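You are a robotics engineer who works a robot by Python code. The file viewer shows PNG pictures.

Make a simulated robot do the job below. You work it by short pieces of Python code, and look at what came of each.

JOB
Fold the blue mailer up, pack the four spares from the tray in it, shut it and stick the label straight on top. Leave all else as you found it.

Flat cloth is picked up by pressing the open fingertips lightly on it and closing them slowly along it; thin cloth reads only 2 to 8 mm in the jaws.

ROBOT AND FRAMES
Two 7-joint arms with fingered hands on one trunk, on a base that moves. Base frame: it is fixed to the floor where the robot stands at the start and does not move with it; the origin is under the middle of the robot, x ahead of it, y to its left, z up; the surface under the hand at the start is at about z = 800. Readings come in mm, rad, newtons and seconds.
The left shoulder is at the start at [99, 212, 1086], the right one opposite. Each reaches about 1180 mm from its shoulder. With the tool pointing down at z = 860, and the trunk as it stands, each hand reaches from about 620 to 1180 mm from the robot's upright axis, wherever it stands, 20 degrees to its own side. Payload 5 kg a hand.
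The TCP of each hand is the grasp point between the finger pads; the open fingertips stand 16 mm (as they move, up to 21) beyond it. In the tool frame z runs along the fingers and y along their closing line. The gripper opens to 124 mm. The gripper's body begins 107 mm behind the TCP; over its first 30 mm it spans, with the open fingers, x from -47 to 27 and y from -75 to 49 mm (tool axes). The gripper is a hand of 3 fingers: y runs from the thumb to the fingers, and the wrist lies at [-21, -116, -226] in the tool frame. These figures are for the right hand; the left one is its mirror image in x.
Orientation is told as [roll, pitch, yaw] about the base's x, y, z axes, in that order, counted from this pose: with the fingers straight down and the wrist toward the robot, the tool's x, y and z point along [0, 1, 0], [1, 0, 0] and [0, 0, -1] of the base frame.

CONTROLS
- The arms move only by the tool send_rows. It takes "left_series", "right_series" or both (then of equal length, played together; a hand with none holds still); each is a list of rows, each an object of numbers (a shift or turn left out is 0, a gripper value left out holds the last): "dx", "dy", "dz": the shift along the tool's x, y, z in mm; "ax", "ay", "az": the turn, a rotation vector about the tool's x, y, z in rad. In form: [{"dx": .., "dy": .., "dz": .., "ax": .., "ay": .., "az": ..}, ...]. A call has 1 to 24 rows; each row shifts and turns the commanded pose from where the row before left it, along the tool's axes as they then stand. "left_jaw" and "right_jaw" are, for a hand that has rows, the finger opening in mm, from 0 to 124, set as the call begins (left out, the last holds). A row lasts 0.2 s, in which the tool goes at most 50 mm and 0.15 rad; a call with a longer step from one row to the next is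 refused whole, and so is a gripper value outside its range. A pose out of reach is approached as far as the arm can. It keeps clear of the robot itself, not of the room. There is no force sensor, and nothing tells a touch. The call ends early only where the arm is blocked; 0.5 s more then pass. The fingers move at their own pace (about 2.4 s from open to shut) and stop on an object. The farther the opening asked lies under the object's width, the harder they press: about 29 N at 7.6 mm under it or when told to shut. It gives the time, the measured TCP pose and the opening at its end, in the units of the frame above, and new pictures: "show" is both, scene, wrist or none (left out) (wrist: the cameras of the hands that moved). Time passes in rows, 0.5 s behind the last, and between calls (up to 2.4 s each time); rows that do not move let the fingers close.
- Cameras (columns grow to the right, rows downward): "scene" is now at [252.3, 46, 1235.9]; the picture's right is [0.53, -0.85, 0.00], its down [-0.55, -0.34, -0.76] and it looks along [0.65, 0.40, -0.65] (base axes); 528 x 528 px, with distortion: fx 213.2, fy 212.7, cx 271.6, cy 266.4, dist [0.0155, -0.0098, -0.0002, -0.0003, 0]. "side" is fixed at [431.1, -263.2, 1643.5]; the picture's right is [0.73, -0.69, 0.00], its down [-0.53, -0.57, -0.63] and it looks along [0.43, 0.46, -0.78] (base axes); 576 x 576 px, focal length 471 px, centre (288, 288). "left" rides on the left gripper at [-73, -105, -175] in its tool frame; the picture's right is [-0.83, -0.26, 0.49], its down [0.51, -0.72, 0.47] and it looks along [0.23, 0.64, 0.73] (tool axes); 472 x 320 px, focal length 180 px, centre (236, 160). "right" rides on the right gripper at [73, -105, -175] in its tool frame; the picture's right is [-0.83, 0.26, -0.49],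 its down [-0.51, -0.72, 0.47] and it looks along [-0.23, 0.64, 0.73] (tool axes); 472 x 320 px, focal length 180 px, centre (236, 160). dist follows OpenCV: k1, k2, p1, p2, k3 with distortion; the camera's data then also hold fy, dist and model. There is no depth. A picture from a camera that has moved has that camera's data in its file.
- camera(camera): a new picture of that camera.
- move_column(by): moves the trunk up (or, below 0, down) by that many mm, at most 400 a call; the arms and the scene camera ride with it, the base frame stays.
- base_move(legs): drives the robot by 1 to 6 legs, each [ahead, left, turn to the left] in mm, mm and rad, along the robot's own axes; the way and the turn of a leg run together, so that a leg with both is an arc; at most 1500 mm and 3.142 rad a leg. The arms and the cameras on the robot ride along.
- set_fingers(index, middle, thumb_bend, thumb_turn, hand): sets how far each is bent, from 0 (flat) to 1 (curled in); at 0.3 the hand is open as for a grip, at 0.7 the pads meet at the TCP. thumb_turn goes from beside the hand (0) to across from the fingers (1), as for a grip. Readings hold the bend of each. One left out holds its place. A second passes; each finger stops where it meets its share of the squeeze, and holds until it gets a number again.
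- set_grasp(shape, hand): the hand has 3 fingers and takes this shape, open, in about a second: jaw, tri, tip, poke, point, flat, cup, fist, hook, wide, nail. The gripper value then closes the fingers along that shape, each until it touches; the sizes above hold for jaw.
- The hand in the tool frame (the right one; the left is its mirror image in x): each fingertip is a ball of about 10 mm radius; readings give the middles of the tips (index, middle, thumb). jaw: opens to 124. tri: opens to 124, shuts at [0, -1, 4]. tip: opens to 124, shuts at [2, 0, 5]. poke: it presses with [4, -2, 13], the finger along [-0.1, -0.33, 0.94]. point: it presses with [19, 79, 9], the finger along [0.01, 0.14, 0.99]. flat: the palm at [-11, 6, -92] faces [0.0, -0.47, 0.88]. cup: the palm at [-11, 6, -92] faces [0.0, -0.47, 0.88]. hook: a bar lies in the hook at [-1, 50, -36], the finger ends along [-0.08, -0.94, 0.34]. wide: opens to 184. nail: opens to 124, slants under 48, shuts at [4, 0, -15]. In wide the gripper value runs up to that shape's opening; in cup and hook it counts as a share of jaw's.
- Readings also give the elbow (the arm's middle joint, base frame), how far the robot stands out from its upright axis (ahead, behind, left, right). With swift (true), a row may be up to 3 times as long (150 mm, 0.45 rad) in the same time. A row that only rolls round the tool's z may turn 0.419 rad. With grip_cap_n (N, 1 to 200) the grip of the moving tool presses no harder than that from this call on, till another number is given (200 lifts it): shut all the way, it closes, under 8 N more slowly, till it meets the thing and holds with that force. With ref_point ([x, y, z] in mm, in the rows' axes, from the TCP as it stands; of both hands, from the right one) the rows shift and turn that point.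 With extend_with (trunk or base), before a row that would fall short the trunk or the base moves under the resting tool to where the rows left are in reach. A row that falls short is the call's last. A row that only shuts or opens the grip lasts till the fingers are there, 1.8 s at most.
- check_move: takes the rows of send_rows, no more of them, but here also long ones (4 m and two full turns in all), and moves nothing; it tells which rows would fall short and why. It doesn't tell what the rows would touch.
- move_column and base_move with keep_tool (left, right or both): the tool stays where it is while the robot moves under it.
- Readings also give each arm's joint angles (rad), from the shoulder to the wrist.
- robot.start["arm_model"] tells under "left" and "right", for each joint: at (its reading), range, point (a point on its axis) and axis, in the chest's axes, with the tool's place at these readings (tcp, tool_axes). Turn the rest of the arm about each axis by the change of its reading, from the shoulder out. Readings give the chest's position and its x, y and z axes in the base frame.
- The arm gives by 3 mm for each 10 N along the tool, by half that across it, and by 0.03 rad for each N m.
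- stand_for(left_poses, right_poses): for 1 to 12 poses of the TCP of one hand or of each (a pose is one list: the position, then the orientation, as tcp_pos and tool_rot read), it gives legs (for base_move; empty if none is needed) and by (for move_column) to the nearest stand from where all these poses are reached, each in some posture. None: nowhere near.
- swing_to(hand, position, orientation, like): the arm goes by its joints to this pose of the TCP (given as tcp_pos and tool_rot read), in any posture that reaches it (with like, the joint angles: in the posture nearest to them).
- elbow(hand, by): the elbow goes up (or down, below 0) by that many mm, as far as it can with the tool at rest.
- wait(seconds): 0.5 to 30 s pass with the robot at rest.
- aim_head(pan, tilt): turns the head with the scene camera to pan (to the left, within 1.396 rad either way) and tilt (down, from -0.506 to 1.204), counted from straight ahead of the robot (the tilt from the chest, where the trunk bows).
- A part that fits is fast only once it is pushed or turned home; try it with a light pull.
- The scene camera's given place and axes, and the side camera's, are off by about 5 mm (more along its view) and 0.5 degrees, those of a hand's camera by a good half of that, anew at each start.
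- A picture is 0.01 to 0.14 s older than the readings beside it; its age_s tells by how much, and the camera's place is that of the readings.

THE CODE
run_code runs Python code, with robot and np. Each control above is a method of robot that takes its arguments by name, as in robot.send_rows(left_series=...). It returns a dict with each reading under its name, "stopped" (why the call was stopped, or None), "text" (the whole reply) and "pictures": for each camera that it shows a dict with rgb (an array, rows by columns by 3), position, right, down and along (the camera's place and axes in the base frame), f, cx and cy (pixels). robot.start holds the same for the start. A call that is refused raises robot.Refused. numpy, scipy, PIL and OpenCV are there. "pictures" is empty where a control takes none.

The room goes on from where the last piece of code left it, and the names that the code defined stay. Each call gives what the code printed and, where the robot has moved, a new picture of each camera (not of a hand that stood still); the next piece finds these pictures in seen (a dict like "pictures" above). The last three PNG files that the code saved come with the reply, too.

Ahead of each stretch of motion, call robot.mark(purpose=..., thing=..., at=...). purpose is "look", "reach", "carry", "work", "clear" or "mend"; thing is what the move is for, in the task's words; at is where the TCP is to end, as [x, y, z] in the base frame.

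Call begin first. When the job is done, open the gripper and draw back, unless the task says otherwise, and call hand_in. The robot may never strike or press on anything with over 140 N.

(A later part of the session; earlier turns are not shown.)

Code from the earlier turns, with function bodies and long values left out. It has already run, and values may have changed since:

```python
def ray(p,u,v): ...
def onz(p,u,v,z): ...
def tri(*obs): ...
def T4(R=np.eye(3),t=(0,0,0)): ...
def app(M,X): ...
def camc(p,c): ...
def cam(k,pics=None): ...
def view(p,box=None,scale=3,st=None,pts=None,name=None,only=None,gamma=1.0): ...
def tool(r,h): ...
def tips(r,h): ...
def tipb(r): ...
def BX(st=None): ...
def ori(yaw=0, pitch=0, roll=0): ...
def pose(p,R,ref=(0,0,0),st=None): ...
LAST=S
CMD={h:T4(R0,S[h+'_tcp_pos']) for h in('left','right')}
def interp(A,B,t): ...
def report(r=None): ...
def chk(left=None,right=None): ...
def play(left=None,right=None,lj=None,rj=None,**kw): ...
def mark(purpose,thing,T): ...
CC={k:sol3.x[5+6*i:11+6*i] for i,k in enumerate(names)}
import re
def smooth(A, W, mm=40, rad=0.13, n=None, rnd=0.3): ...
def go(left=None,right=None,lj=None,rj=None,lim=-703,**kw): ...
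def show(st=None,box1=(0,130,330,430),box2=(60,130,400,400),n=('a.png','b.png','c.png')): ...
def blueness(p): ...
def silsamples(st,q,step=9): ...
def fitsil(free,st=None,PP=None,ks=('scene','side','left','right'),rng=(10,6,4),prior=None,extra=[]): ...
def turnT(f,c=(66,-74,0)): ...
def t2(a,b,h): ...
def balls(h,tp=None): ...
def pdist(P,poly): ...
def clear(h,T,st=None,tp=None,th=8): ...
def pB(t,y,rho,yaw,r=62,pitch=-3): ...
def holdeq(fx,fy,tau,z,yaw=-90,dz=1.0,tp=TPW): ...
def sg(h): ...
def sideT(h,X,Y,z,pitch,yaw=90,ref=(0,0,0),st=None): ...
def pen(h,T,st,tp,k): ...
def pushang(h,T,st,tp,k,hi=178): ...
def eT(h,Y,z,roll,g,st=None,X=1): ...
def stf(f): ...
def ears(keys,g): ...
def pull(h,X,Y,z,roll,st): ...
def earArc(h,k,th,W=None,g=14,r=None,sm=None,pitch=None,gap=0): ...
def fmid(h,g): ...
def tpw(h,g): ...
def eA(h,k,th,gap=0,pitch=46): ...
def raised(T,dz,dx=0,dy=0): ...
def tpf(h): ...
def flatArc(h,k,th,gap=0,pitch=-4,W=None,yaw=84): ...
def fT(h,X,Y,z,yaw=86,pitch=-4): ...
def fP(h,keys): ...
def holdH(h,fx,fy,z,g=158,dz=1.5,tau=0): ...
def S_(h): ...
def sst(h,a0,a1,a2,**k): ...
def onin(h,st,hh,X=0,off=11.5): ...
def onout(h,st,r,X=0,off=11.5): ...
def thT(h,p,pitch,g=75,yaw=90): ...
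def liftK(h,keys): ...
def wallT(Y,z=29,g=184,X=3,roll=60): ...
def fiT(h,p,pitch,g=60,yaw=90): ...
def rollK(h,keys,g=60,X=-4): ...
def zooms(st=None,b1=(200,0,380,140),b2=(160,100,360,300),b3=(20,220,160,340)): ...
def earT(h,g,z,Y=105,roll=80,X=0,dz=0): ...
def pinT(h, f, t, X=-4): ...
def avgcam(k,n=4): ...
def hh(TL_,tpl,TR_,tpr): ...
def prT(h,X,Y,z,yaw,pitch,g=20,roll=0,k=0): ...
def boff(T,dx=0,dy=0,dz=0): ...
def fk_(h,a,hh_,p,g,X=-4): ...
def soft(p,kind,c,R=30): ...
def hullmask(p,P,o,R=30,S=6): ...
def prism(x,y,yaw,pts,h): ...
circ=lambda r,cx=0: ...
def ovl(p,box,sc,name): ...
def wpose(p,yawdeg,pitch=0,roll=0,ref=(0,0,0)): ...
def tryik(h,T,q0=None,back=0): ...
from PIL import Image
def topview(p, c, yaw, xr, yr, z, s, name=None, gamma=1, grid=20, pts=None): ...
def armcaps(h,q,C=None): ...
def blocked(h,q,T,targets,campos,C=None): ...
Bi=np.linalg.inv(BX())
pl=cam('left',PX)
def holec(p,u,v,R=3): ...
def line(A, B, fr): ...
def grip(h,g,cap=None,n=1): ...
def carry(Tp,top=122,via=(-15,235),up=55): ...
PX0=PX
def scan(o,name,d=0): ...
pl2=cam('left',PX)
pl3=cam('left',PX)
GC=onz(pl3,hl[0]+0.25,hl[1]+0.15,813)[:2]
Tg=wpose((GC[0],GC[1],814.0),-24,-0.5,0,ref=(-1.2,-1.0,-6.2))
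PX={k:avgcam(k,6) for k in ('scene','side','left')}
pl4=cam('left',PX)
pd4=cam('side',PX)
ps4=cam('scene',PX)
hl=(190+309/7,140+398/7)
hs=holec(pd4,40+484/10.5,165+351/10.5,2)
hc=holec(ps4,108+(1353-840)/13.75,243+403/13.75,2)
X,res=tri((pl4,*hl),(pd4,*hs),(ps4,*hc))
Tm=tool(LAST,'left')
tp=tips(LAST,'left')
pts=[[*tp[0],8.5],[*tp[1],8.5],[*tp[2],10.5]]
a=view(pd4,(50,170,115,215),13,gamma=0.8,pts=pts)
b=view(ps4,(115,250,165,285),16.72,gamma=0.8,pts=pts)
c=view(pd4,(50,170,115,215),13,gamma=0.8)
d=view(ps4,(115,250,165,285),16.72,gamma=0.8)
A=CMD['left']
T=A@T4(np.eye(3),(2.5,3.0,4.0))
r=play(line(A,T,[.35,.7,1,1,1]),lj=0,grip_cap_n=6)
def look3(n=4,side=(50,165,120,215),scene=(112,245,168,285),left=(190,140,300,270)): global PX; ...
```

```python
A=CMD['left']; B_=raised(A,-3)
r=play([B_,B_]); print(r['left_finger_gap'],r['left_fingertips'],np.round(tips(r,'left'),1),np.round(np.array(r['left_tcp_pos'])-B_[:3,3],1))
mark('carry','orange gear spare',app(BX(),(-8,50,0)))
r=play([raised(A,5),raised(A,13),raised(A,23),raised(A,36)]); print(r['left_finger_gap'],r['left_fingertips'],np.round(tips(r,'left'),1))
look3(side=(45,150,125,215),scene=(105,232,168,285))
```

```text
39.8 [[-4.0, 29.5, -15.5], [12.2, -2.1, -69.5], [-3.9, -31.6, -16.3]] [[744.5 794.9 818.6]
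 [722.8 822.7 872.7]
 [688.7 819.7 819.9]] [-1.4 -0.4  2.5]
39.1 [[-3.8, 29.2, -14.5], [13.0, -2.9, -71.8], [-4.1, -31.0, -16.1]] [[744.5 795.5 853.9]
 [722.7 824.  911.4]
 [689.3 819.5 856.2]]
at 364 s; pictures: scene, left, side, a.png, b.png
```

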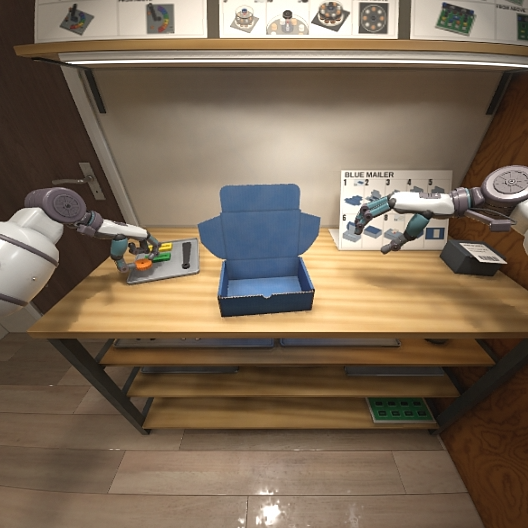

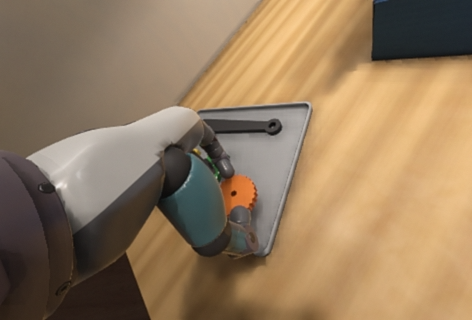

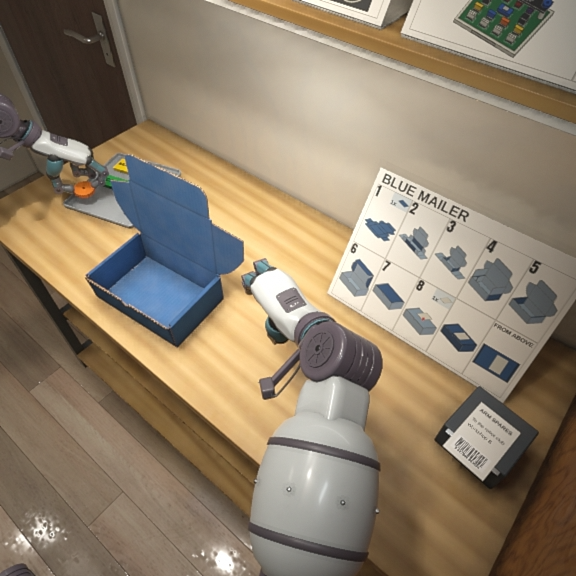

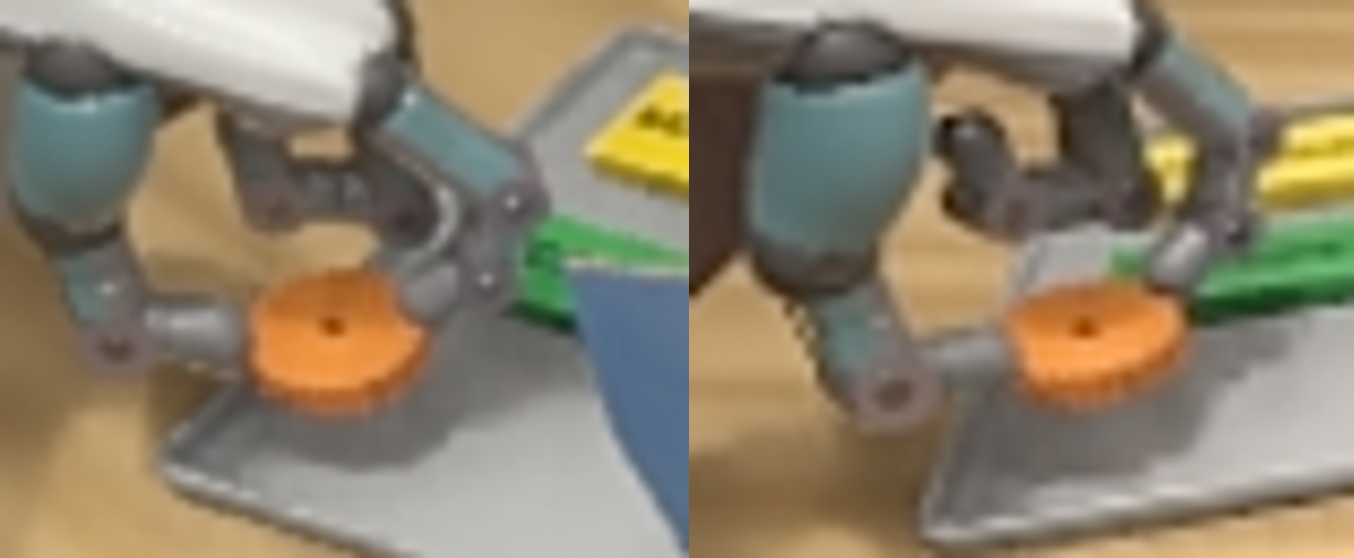

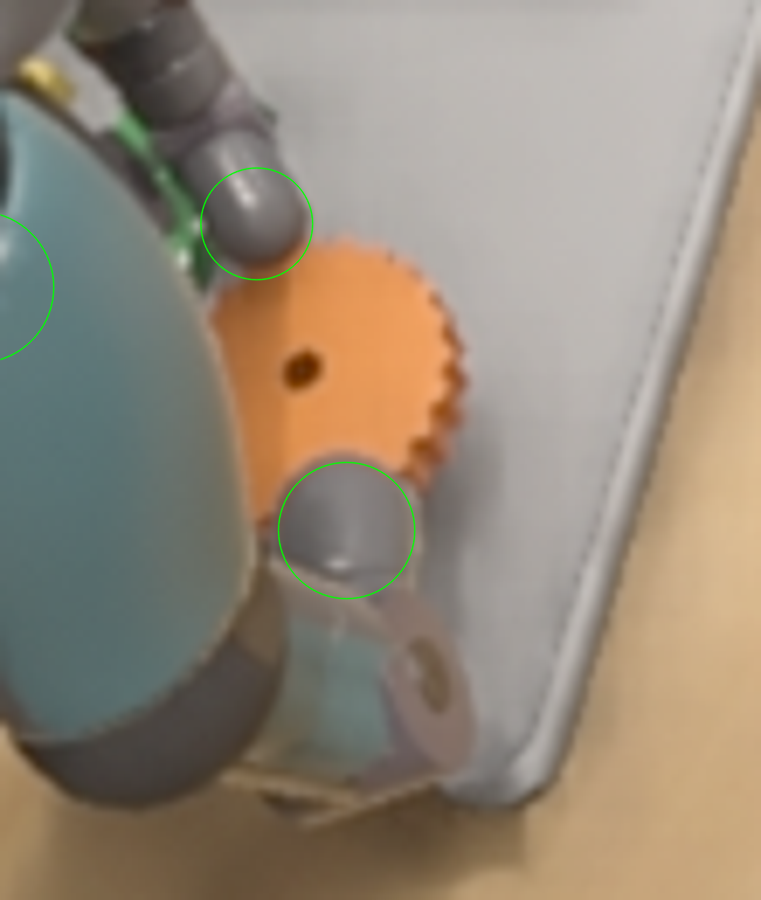

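```python
def ontool(p,u,v,T,x):
    Ti=np.linalg.inv(T); o=app(Ti,p['position']); d=Ti[:3,:3]@ray(p,u,v); return o+d*(x-o[0])/d[0]
Tm=tool(LAST,'left'); pd5=cam('side',PX); ps5=cam('scene',PX)
s1=560/65; s2=560/53
for nm,a,b,x in(('thIP',(114,346),(885,392),-15),('idxDIP',(485,280),(1240,228),-15),('idxPIP',(514,203),(1263,132),-18),('idxMCP',(385,85),(1150,35),-22),('thMCP',(85,245),(808,272),-8),('thCMC',(88,65),(830,55),-10),('idxtip',(430,288),(1178,255),-4),('midDIP',(272,208),(1015,210),3),('midPIP',(405,215),(1128,205),3)):
    print(nm,np.round(ontool(pd5,45+a[0]/s1,150+a[1]/s1,Tm,x)),np.round(ontool(ps5,105+(b[0]-689)/s2,232+b[1]/s2,Tm,x)))
print(LAST['left_fingertips'])
```

```text
thIP [-15. -57. -27.] [-15. -60. -27.]
idxDIP [-15.  49. -25.] [-15.  49. -24.]
idxPIP [-18.  64. -52.] [-18.  64. -51.]
idxMCP [ -22.   41. -101.] [-22.  40. -96.]
thMCP [ -8. -54. -58.] [ -8. -62. -65.]
thCMC [ -10.  -33. -116.] [ -10.  -35. -119.]
idxtip [ -4.  32. -18.] [ -4.  33. -18.]
midDIP [  3.  -3. -51.] [  3.  -2. -51.]
midPIP [  3.  31. -40.] [  3.  28. -37.]
[[-3.8, 29.2, -14.5], [13.0, -2.9, -71.8], [-4.1, -31.0, -16.1]]
at 364 s; pictures: none, as the robot has not moved
```

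```python
balls0=balls
def balls(h,tp=None):
    if isinstance(tp,(int,float)) or (tp is None and LAST[h+'_shape']=='nail'):
        g=float(tp if tp is not None else LAST[h+'_finger_gap']); m=1 if h=='right' else -1; d=(g-39)/2; out=[]
        def seg(n,a,b,ra,rb,k=4):
            for t in np.linspace(0,1,k): out.append((n,np.array(a,float)*(1-t)+np.array(b,float)*t,ra*(1-t)+rb*t))
        seg('idxP',(13*m,39,-96),(8*m,64+0.6*d,-49),13,12); seg('idxD',(8*m,64+0.6*d,-49),(5*m,49+d,-22),12,11,3); out.append(('idxT',np.array([4*m,29+d,-15.]),10))
        seg('thP',(3*m,-34,-116),(3*m,-58-0.7*d,-62),21,17); seg('thD',(3*m,-58-0.7*d,-62),(3*m,-58-d,-24),13,13,3); out.append(('thT',np.array([3*m,-31-d,-16.]),11))
        seg('mid',(-15*m,36,-96),(-13*m,30,-37),12,12); seg('mid',(-13*m,30,-37),(-13*m,-3,-50),12,11,3)
        return out+[b for b in balls0(h,tpw(h,40)) if b[0] in('palm','cuff','wrist','cam')]
    return balls0(h,tp)
REFN=(-3.9,-1,-15.4)
for X,Y,ps_ in[(-5,54,-38),(-4,52,-42),(-5,56,-36),(-4,50,-45)]:
    T=pose((X,Y,16.5),ori(ps_,0),ref=REFN); print(X,Y,ps_,[clear('left',raised(T,z),tp=49,th=14) for z in(0,30,70)])
Tp=pose((-5,53,16.8),ori(-40,0),ref=REFN)
L=carry(Tp,top=112,via=(-12,235),up=25)
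for t in L: print(np.round(app(Bi,t[:3,3])),clear('left',t,th=14))
chk(L)
```

```text
-5 54 -38 ['base:idxD+9,idxT+3,thD+9,thT+3 F:thP+13,thD+11 eFL:thP+6,thD+9 oL:thP+9,thD+12 sL:thP+6,thD+10 iL:thP+1,thD+3 bench:idxT+6', 'eFL:thP+12,thD+9 oL:thP+12,thD+12 sL:thP+6,thD+5 iL:thP+6,thD+4', 'sL:thD+11 iL:thD+11']
-4 52 -42 ['base:idxD+9,idxT+3,thD+9,thT+3 eFL:thP+5,thD+8 oL:thP+7,thD+11 sL:thP+5,thD+10 iL:thP+0,thD+2 bench:idxT+6', 'eFL:thP+11,thD+8 oL:thP+11,thD+11 sL:thP+5,thD+4 iL:thP+5,thD+3', 'sL:thD+10 iL:thD+10']
-5 56 -36 ['base:idxD+9,idxT+3,thD+9,thT+3 F:thP+12,thD+10 eFL:thP+6,thD+9 oL:thP+8,thD+12 sL:thP+5,thD+10 iL:thP+1,thD+3 bench:idxT+6', 'F:thD+13 eFL:thP+11,thD+9 oL:thP+12,thD+12 sL:thP+6,thD+5 iL:thP+6,thD+4', 'sL:thD+11 iL:thD+11']
-4 50 -45 ['base:idxD+9,idxT+3,thD+9,thT+3 eFL:thP+5,thD+8 oL:thP+7,thD+10 sL:thP+5,thD+9 iL:thP+0,thD+2 bench:idxT+6', 'eFL:thP+10,thD+8 oL:thP+11,thD+10 sL:thP+5,thD+4 iL:thP+5,thD+2', 'sL:thD+10 iL:thD+10']
[118. 370.  68.] 
[ 91. 342.  78.] 
[ 64. 314.  87.] 
[ 37. 285.  96.] 
[ 12. 255. 104.] 
[ -5. 219. 110.] 
[ -9. 180. 113.] 
[ -7. 140. 113.] 
[ -4.  99. 113.] 
[ -2.  62. 102.] 
[-2. 55. 64.] sL:thD+9 iL:thD+9
[-2. 55. 23.] eFL:thP+9,thD+12 oL:thP+11 sL:thP+4,thD+8 iL:thP+4,thD+6
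[-2. 55. 10.] base:idxT+12,thT+12 eFL:thP+8,thD+12 oL:thP+10 sL:thP+4,thD+8 iL:thP+3,thD+6
[-2. 55.  4.] base:idxD+11,idxT+5,thD+11,thT+5 eFL:thP+8,thD+12 oL:thP+10 sL:thP+6,thD+10 iL:thP+3,thD+6 bench:idxT+9
[-2. 55.  1.] base:idxD+9,idxT+3,thD+9,thT+3 eFL:thP+8,thD+12 oL:thP+10 sL:thP+7,thD+12 iL:thP+3,thD+6 bench:idxT+6
every row is in reach
left fingertips at the last pose, as now bent (base frame): [[687.0, 444.0, 816.0], [667.0, 474.0, 873.0], [634.0, 472.0, 818.0]]
at 364 s; pictures: scene, side
```

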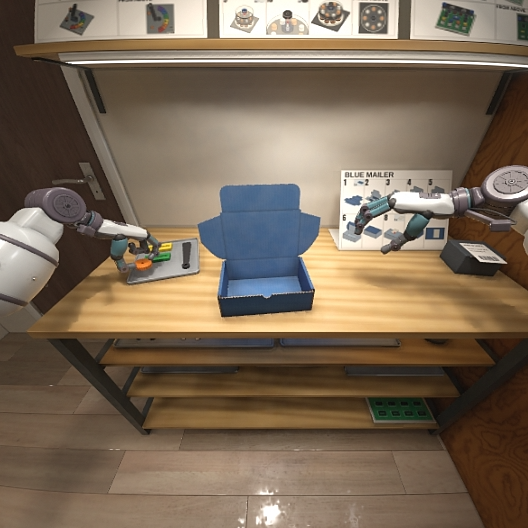

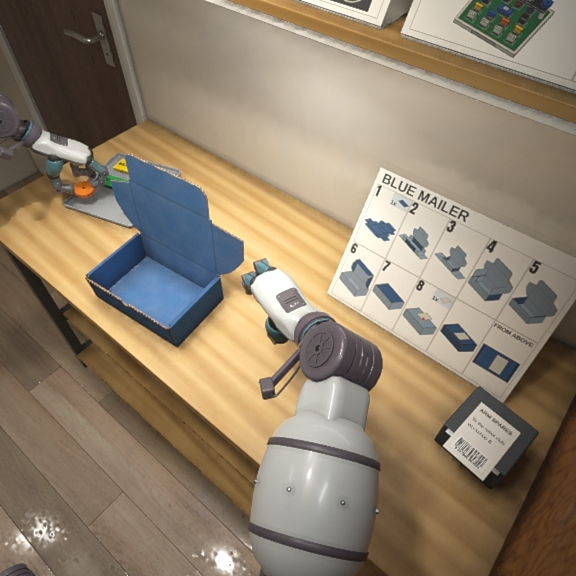

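```python
Tp=pose((-3,52,16.8),ori(-33,0),ref=REFN)
print([clear('left',raised(Tp,z),tp=48,th=14) for z in(0,30,70)])
L=carry(Tp,top=110,via=(-14,235),up=25)
mark('carry','orange gear spare',Tp)
r=go(L); report(); print(np.round(tips(r,'left'),1))
look3(side=(75,215,235,350),scene=(195,215,325,325),left=(130,20,472,320))
```

```text
['base:idxD+9,idxT+3,thD+9,thT+3 F:thP+12,thD+11 B:idxP+12,idxD+12 eFL:thP+13 sL:thP+12 iL:thP+7,thD+10 bench:idxT+6', 'B:idxP+12,idxD+12 lid:idxP+12,idxD+12 sL:thP+12,thD+12 iL:thP+12,thD+11', '']
left tcp [ 0.5 54.6  4.8] err [ 0.6 -0.1  3.4] [-0.004  0.005  0.004] gap 38.5 q [1.45, 0.59, -0.73, 2.0, 0.79, -1.52, 0.46]
    tips(box) [[22.6, 36.5, 20.1], [5.5, 67.4, 76.5], [-26.8, 69.0, 21.3]] tool [[-3.4, 28.3, -15.3], [13.0, -2.9, -71.8], [-2.8, -30.8, -16.4]] [0.7, 1.0, 0.5, 1.0]
right tcp [   2.1 -292.7  169.6] err [-1.4 -0.4 -0.7] [-0.003  0.001 -0.   ] gap 66.7 q [1.72, 1.13, -0.87, 1.68, 2.19, -0.95, -0.85]
    tips(box) [[15.0, -254.8, 186.0], [36.1, -265.8, 186.8], [-15.6, -324.5, 144.9]] tool [[7.8, 42.3, 5.1], [-16.0, 43.6, 5.0], [-0.6, -43.8, 3.5]] [0.49, 0.49, 0.48, 1.0]
[[690.1 448.  820.1]
 [666.6 474.5 876.5]
 [634.8 469.  821.3]]
at 367 s; pictures: scene, left, side, a.png, b.png
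```

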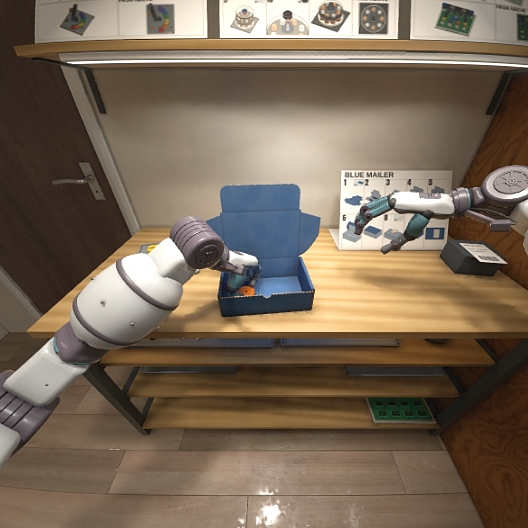

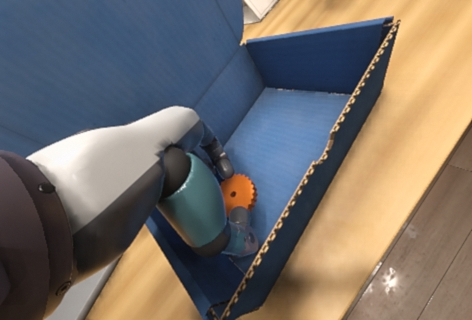

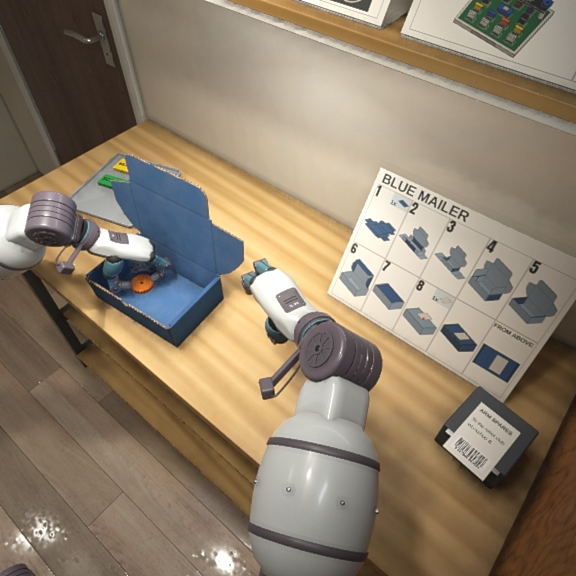

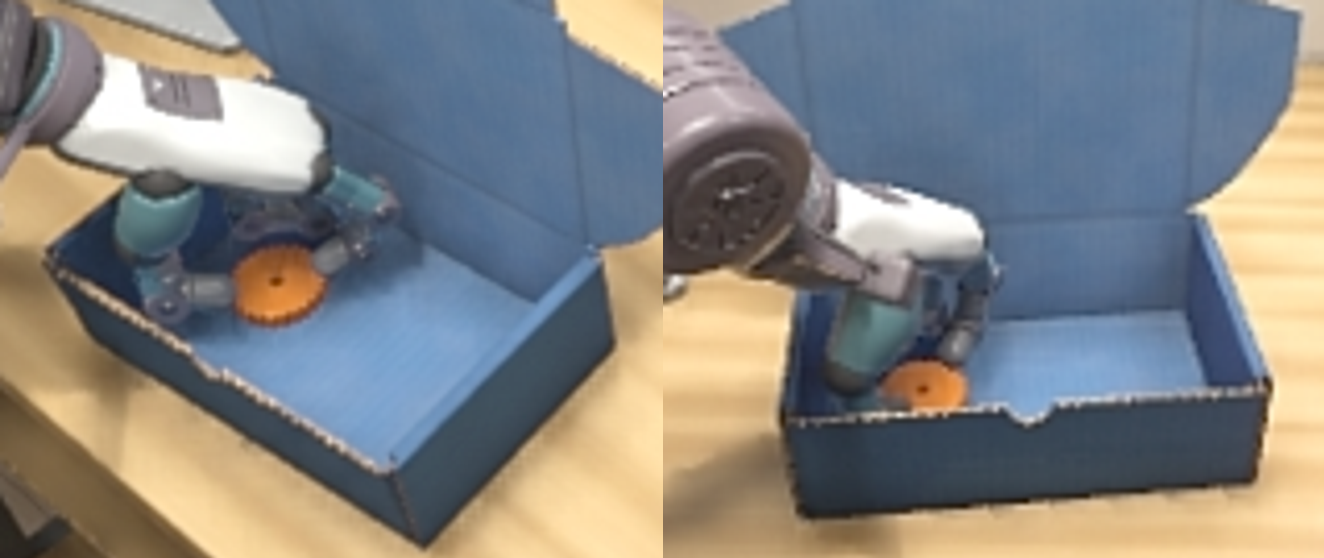

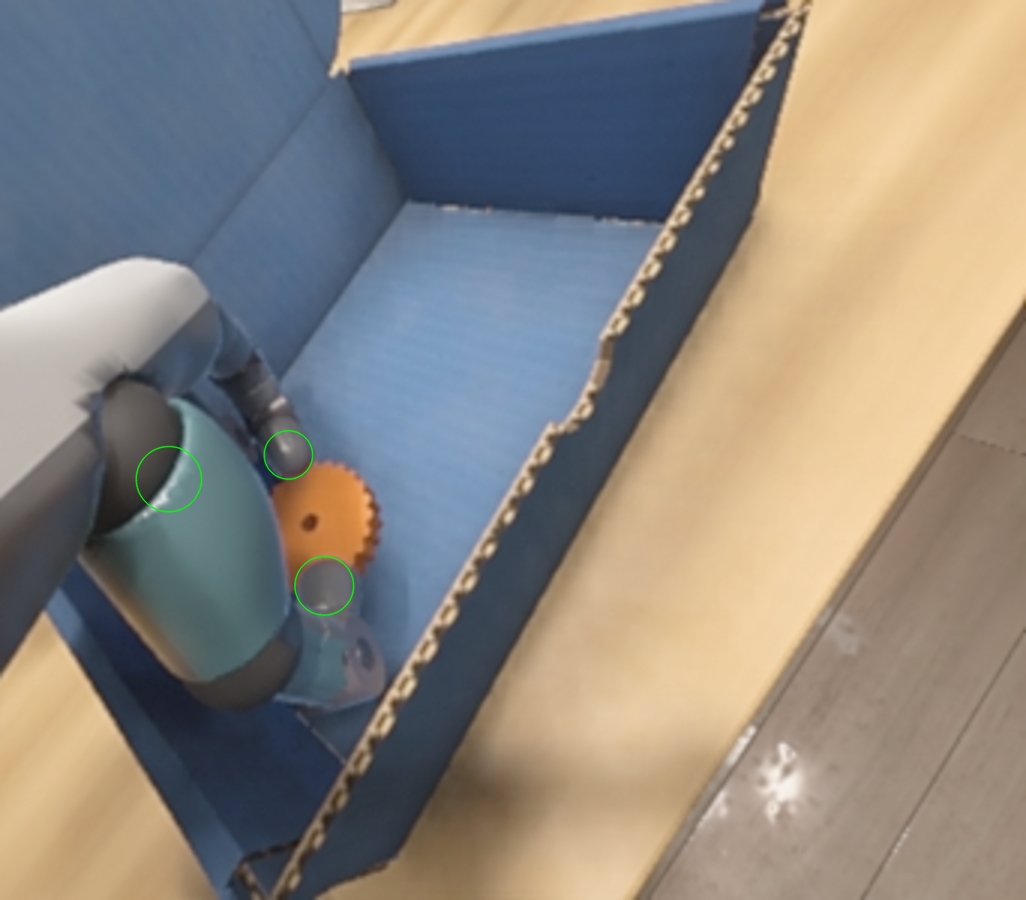

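```python
def back(Th,top=106,via=(-14,235)):
    A=CMD['left']; W0=A.copy(); W0[2,3]=800+top; W1=interp(W0,Th,0.35); W1[:3,3]=app(BX(),(via[0],via[1],top))
    W2=Th.copy(); W2[2,3]+=22
    return smooth(A,[W0,W1,W2,Th],mm=43,rnd=0.3)
Th=wpose((806,821,862),23.8,0,0,ref=REFN)
A=raised(CMD['left'],2.5); c0=CMD['left']; CMD['left']=A; L=back(Th); CMD['left']=c0
print([clear('left',t,tp=47,th=10) for t in L])
mark('clear','orange gear spare',raised(A,100))
r=play([A,A],lj=47); print(r['left_finger_gap'],r['left_fingertips'])
if r['left_finger_gap']>43:
    mark('reach','green packet spare',wpose((806,821,816),23.8,0,0,ref=REFN))
    r=go(L); report()
look3(side=(60,130,235,350),scene=(110,205,325,325),left=(150,80,330,280))
```

```text
['', '', '', '', '', '', '', '', '', '', '', '', '']
43.6 [[-4.4, 31.4, -14.7], [13.0, -2.9, -71.8], [-3.4, -33.5, -15.5]]
left tcp [216.2 377.1  46.8] err [-1.1 -2.1  0.2] [-0.001  0.005  0.005] gap 46.8 q [1.59, 0.72, -0.56, 1.44, 0.62, -1.5, 0.57]
    tips(box) [[249.0, 381.0, 61.9], [210.4, 388.8, 103.9], [183.8, 368.5, 63.4]] tool [[-2.7, 32.8, -15.3], [12.6, -3.7, -57.1], [-2.0, -33.6, -16.4]] [0.65, 0.93, 0.45, 1.0]
right tcp [   2.1 -292.9  169.5] err [-1.3 -0.6 -0.8] [-0.003  0.001 -0.   ] gap 66.7 q [1.72, 1.13, -0.87, 1.68, 2.19, -0.95, -0.85]
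    tips(box) [[15.0, -255.0, 185.9], [36.2, -266.0, 186.7], [-15.5, -324.7, 144.8]] tool [[7.8, 42.3, 5.1], [-16.0, 43.6, 5.0], [-0.6, -43.8, 3.5]] [0.49, 0.49, 0.48, 1.0]
at 371 s; pictures: scene, left, side, a.png, b.png
```

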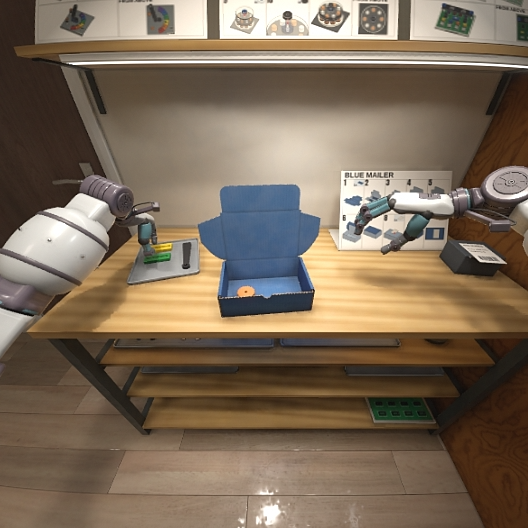

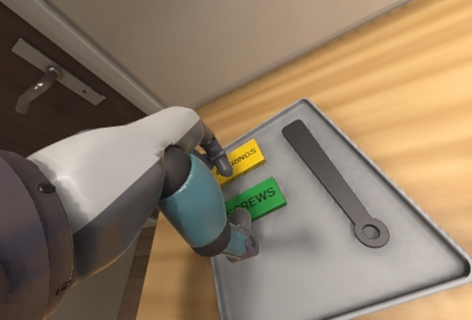

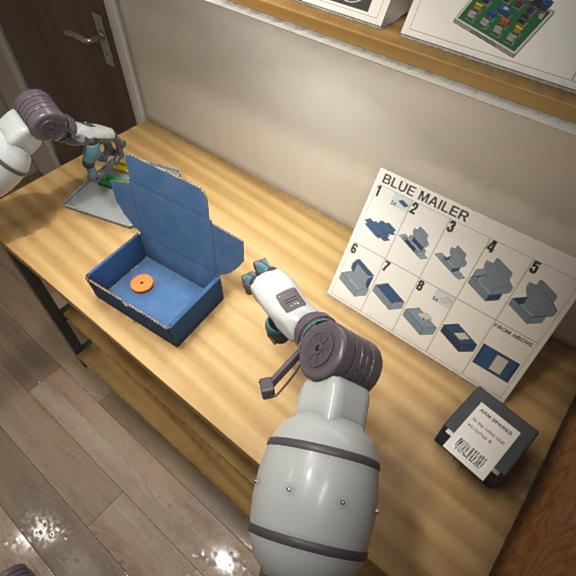

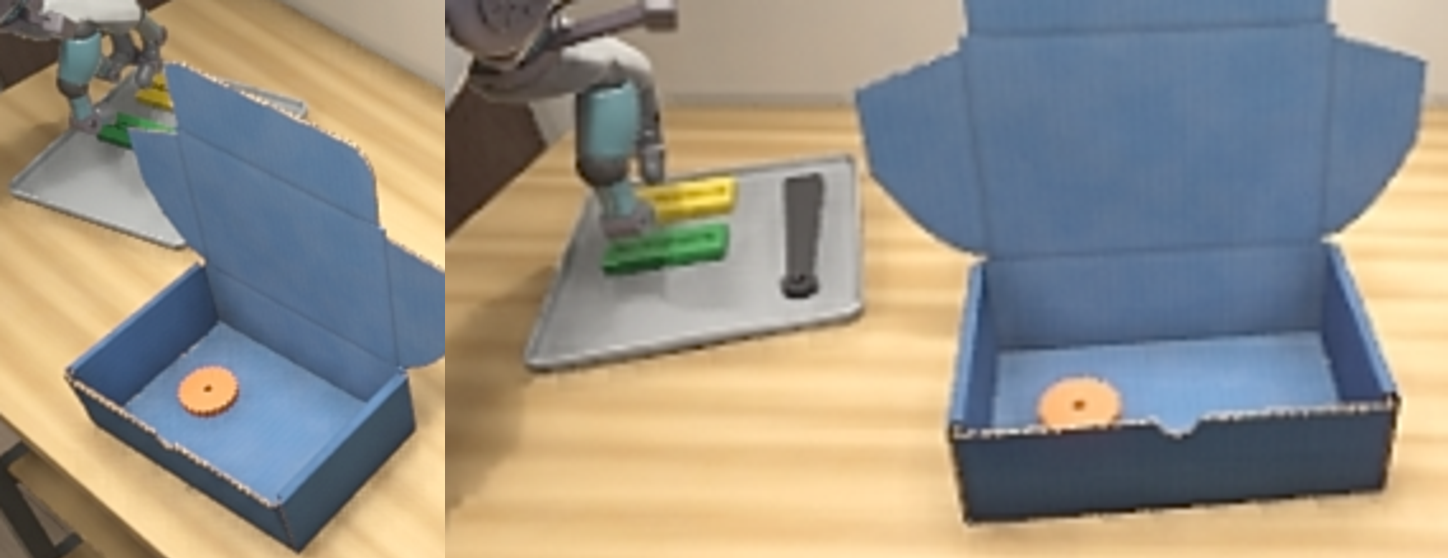

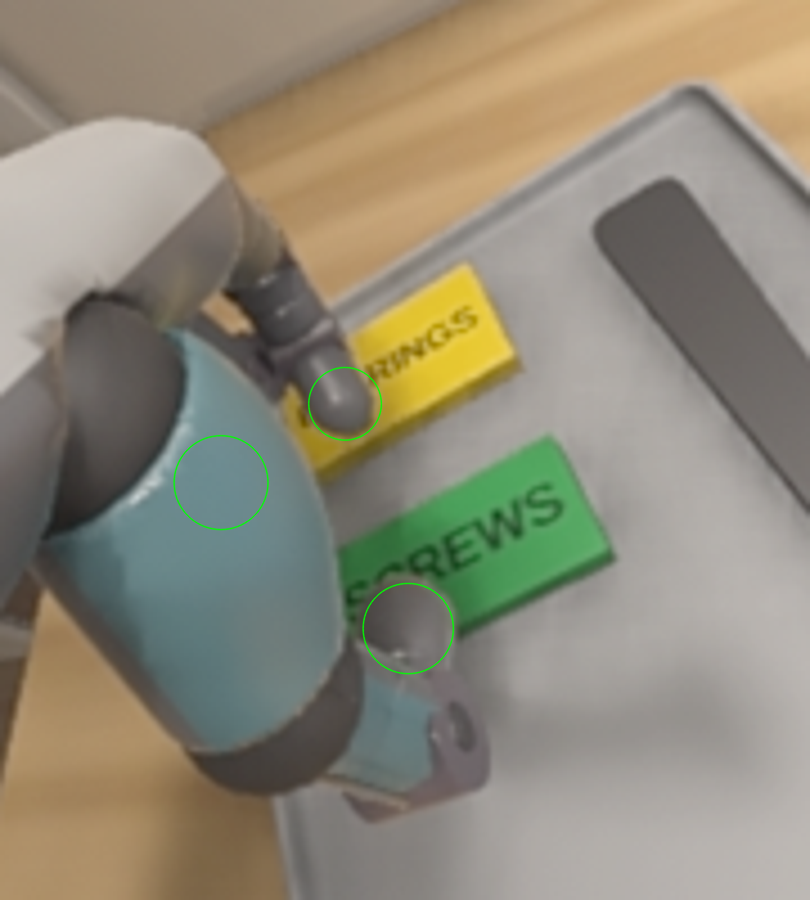

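```python
PLg=camc(avgcam('left',8),CC['left'])
topview(PLg,(717,816),0.415,(-20,220),(-185,30),812,4.4,name='a.png',grid=10)
```

```text
at 371 s; pictures: a.png
```

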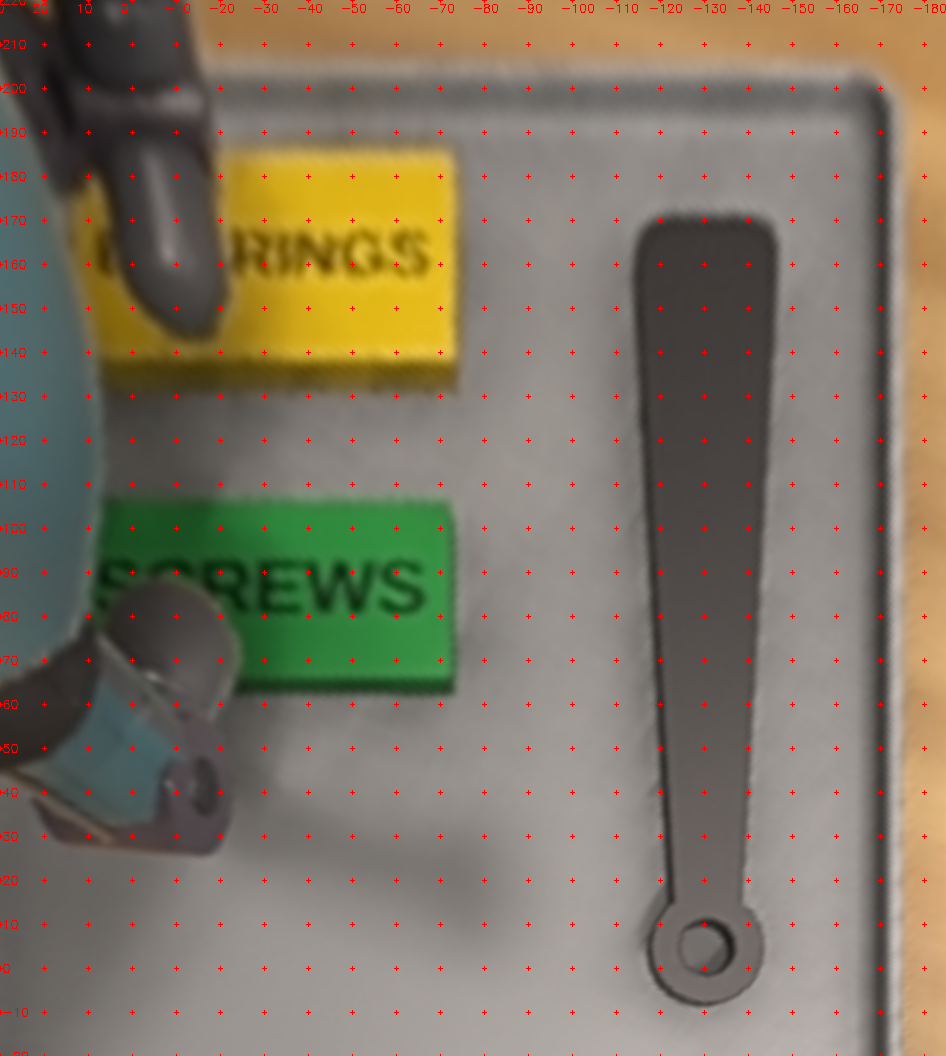

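```python
def ab(a,b,z): return (717+a*np.cos(.415)-b*np.sin(.415),816+a*np.sin(.415)+b*np.cos(.415),z)
REFN=(-3.0,-0.6,-15.7)
Tg=wpose(ab(85,-30.5,816.0),23.8,0.7,0,ref=REFN)
mark('reach','green packet spare',Tg)
r=play(line(CMD['left'],Tg,[.45,.75,.93,1]),lj=43); print(r['left_finger_gap'],r['left_fingertips'],np.round(tips(r,'left'),1),np.round(np.array(r['left_tcp_pos'])-Tg[:3,3],1))
tz=tips(r,'left')[[0,2],2]
if tz.max()<819.5:
    r=play([Tg]*3,lj=0,grip_cap_n=6); print(r['left_finger_gap'],r['left_fingertips'],np.round(tips(r,'left'),1),np.round(np.array(r['left_tcp_pos'])-Tg[:3,3],1))
look3(side=(60,130,160,215),scene=(112,220,208,290),left=(170,110,310,270))
```

```text
44.8 [[-3.5, 31.9, -15.5], [12.6, -3.7, -57.1], [-3.2, -33.5, -17.3]] [[836.7 834.9 819.2]
 [797.1 835.  860.3]
 [776.8 808.5 820.2]] [-0.3 -0.3  3. ]
at 372 s; pictures: scene, left, side, a.png, b.png
```

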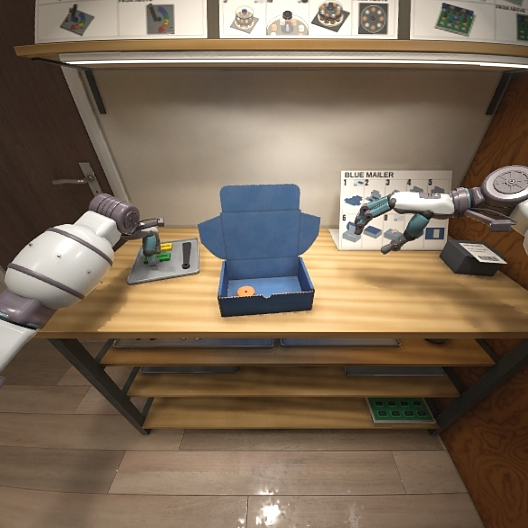

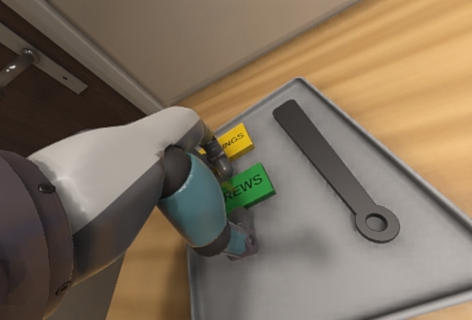

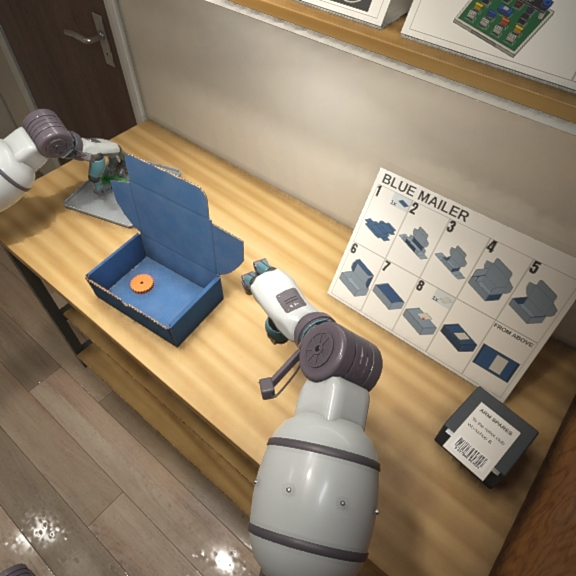

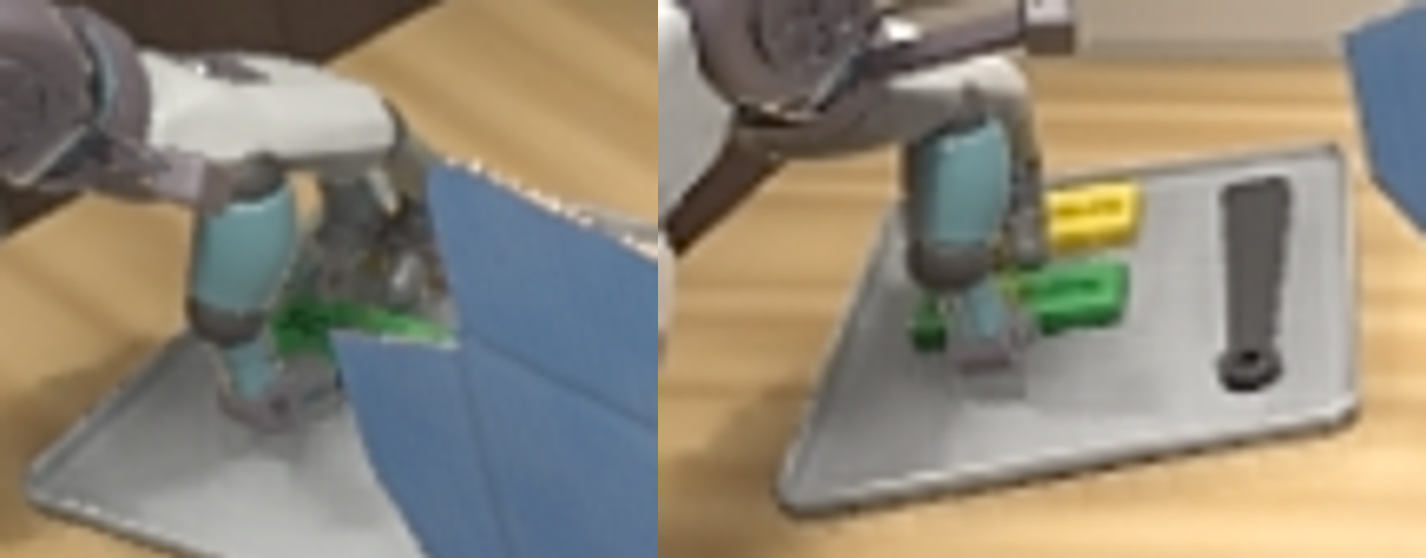

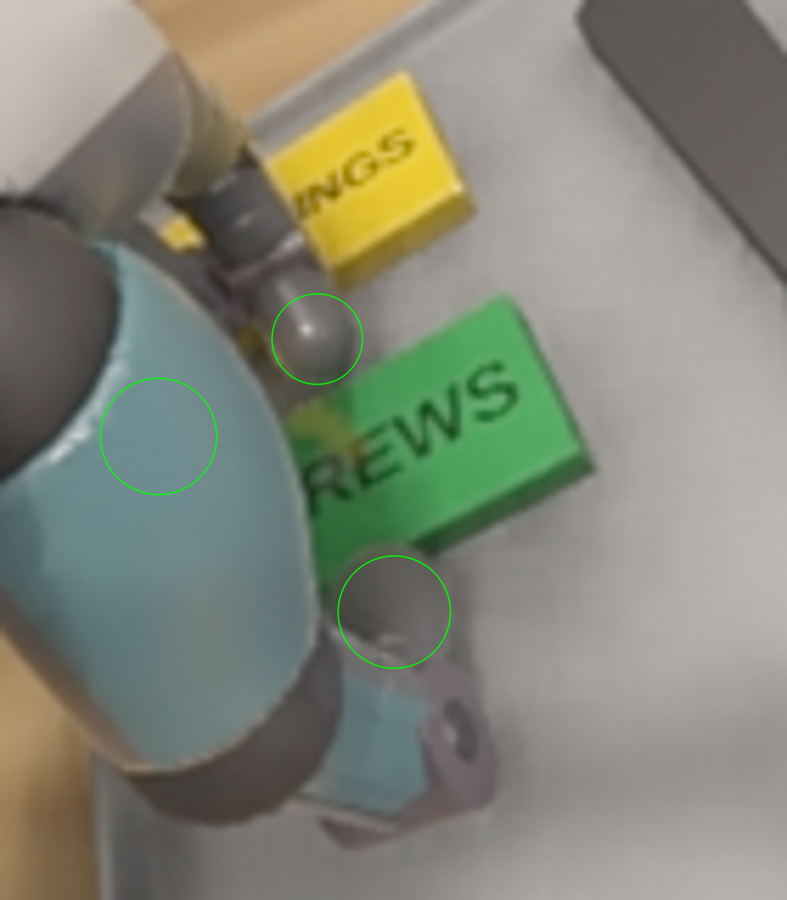

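```python
T=raised(CMD['left'],2.0)
r=play([T]*3,lj=0,grip_cap_n=6); g=r['left_finger_gap']; print(g,r['left_fingertips'],np.round(tips(r,'left'),1),np.round(np.array(r['left_tcp_pos'])-T[:3,3],1))
def carry(Tp,top=110,via=(-14,235),up=55):
    A=CMD['left']; A1=raised(A,9); A2=raised(A,24); W0=raised(A,up); Wt=Tp.copy(); Wt[2,3]=802+top
    W1=interp(W0,Wt,0.62); W1[:3,3]=app(BX(),(via[0],via[1],top))
    return [A1,A2]+smooth(A2,[W0,W1,Wt,raised(Tp,20)],mm=42,rnd=0.3)+line(raised(Tp,20),Tp,[0.6,0.9,1])
Tp=pose((5,-18,20.6),ori(-45,0.7),ref=REFN)
L=carry(Tp); print(len(L),[clear('left',t,tp=40,th=10) for t in L])
look3(side=(60,130,160,215),scene=(112,220,208,290),left=(170,110,310,270))
```

```text
36.4 [[-3.8, 27.3, -14.5], [12.6, -5.7, -59.8], [-2.6, -28.3, -17.2]] [[832.4 834.2 818.2]
 [795.  835.6 863. ]
 [781.1 812.6 820.1]] [-0.5  1.2  1. ]
20 ['', '', '', '', '', '', '', '', '', '', '', '', '', '', '', '', '', '', 'base:idxT+9,thT+8', 'base:idxT+7,thT+6 bench:thT+10']
at 373 s; pictures: scene, left, side, a.png, b.png
```

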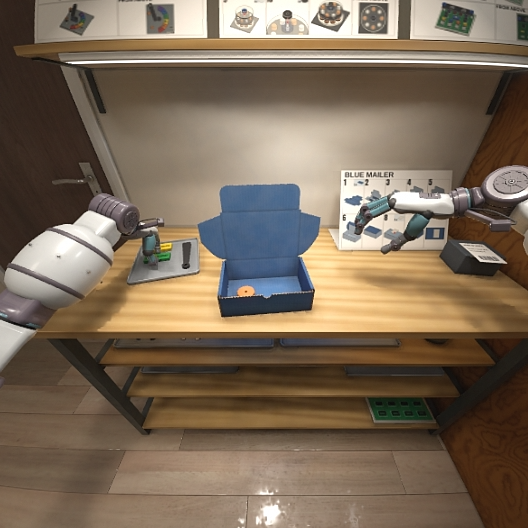

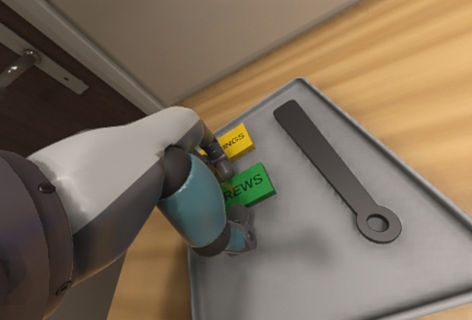

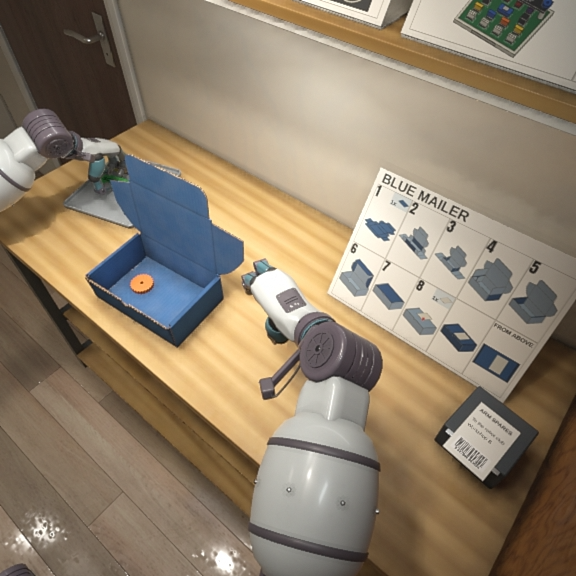

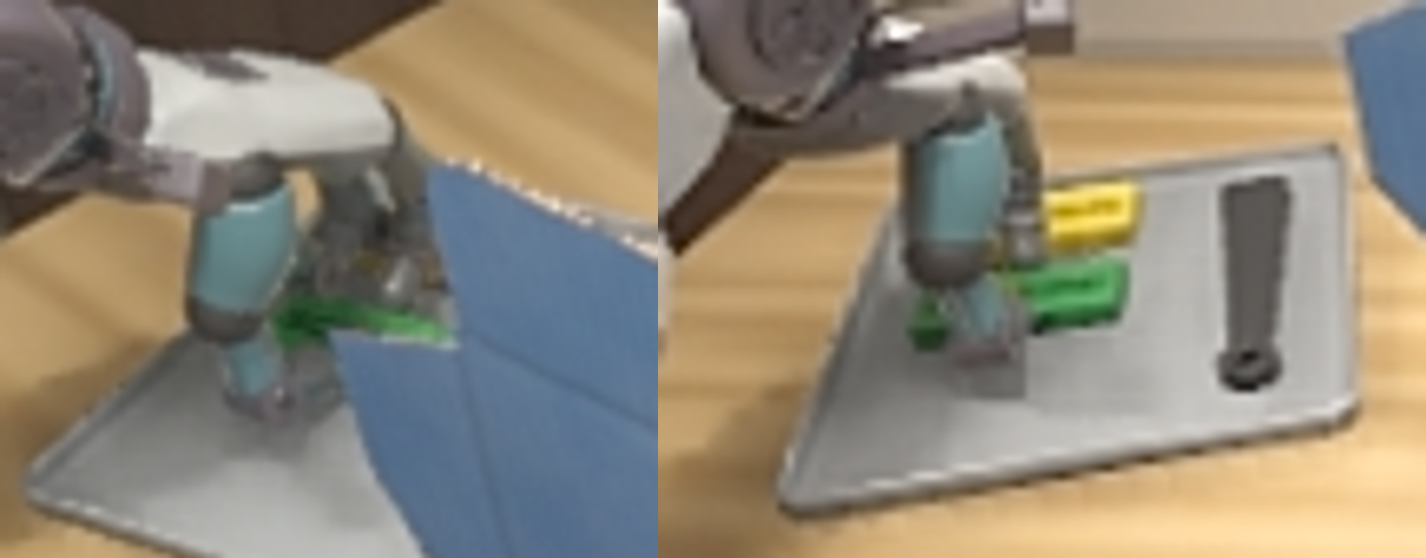

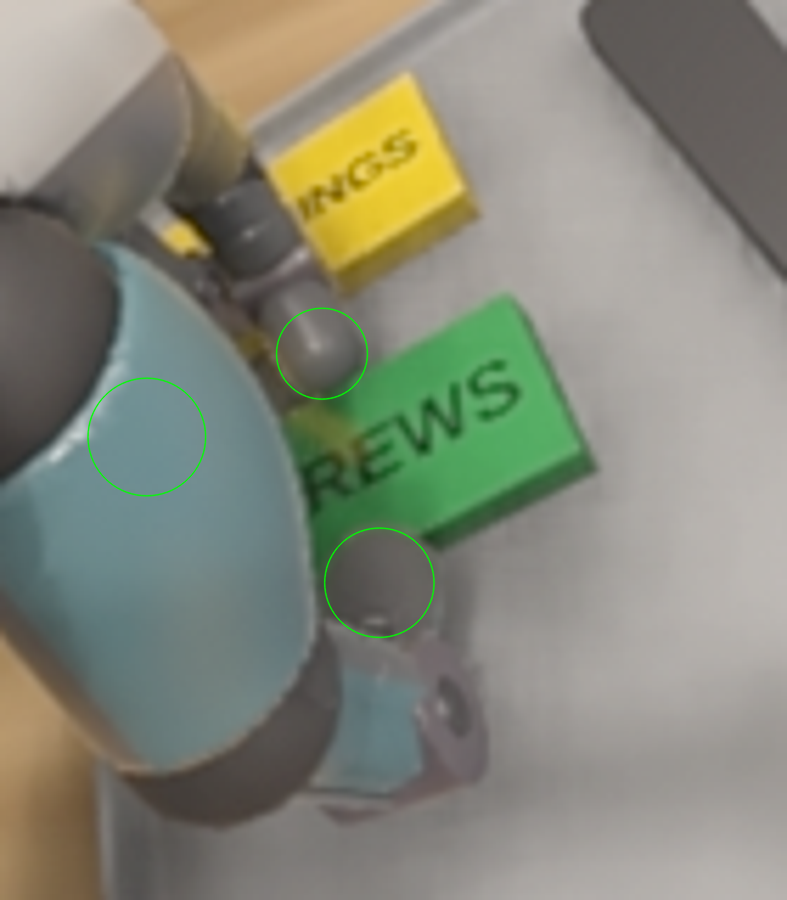

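```python
def nowtips(h):
    out=[]
    for o in[(0,0,0),(0.37,0.21,-10.3),(0.71,-0.43,-20.6),(-0.29,0.62,-30.9),(0.55,0.84,-40.15)]:
        t=robot.check_move(**{h+'_series':[dict(dx=o[0],dy=o[1],dz=o[2])]})['text']
        out.append(app(np.linalg.inv(CMD[h]),np.array(eval(re.search(r'\(base frame\): (\[\[.*?\]\])',t).group(1))))-o)
    return np.mean(out,0)
print(np.round(nowtips('left'),1))
look3(side=(60,130,160,215),scene=(112,220,208,290),left=(170,110,310,270))
```

```text
[[ -3.6  26.9 -14.6]
 [ 13.4  -5.  -59.8]
 [ -2.9 -29.1 -17.1]]
at 373 s; pictures: scene, side, a.png, b.png
```

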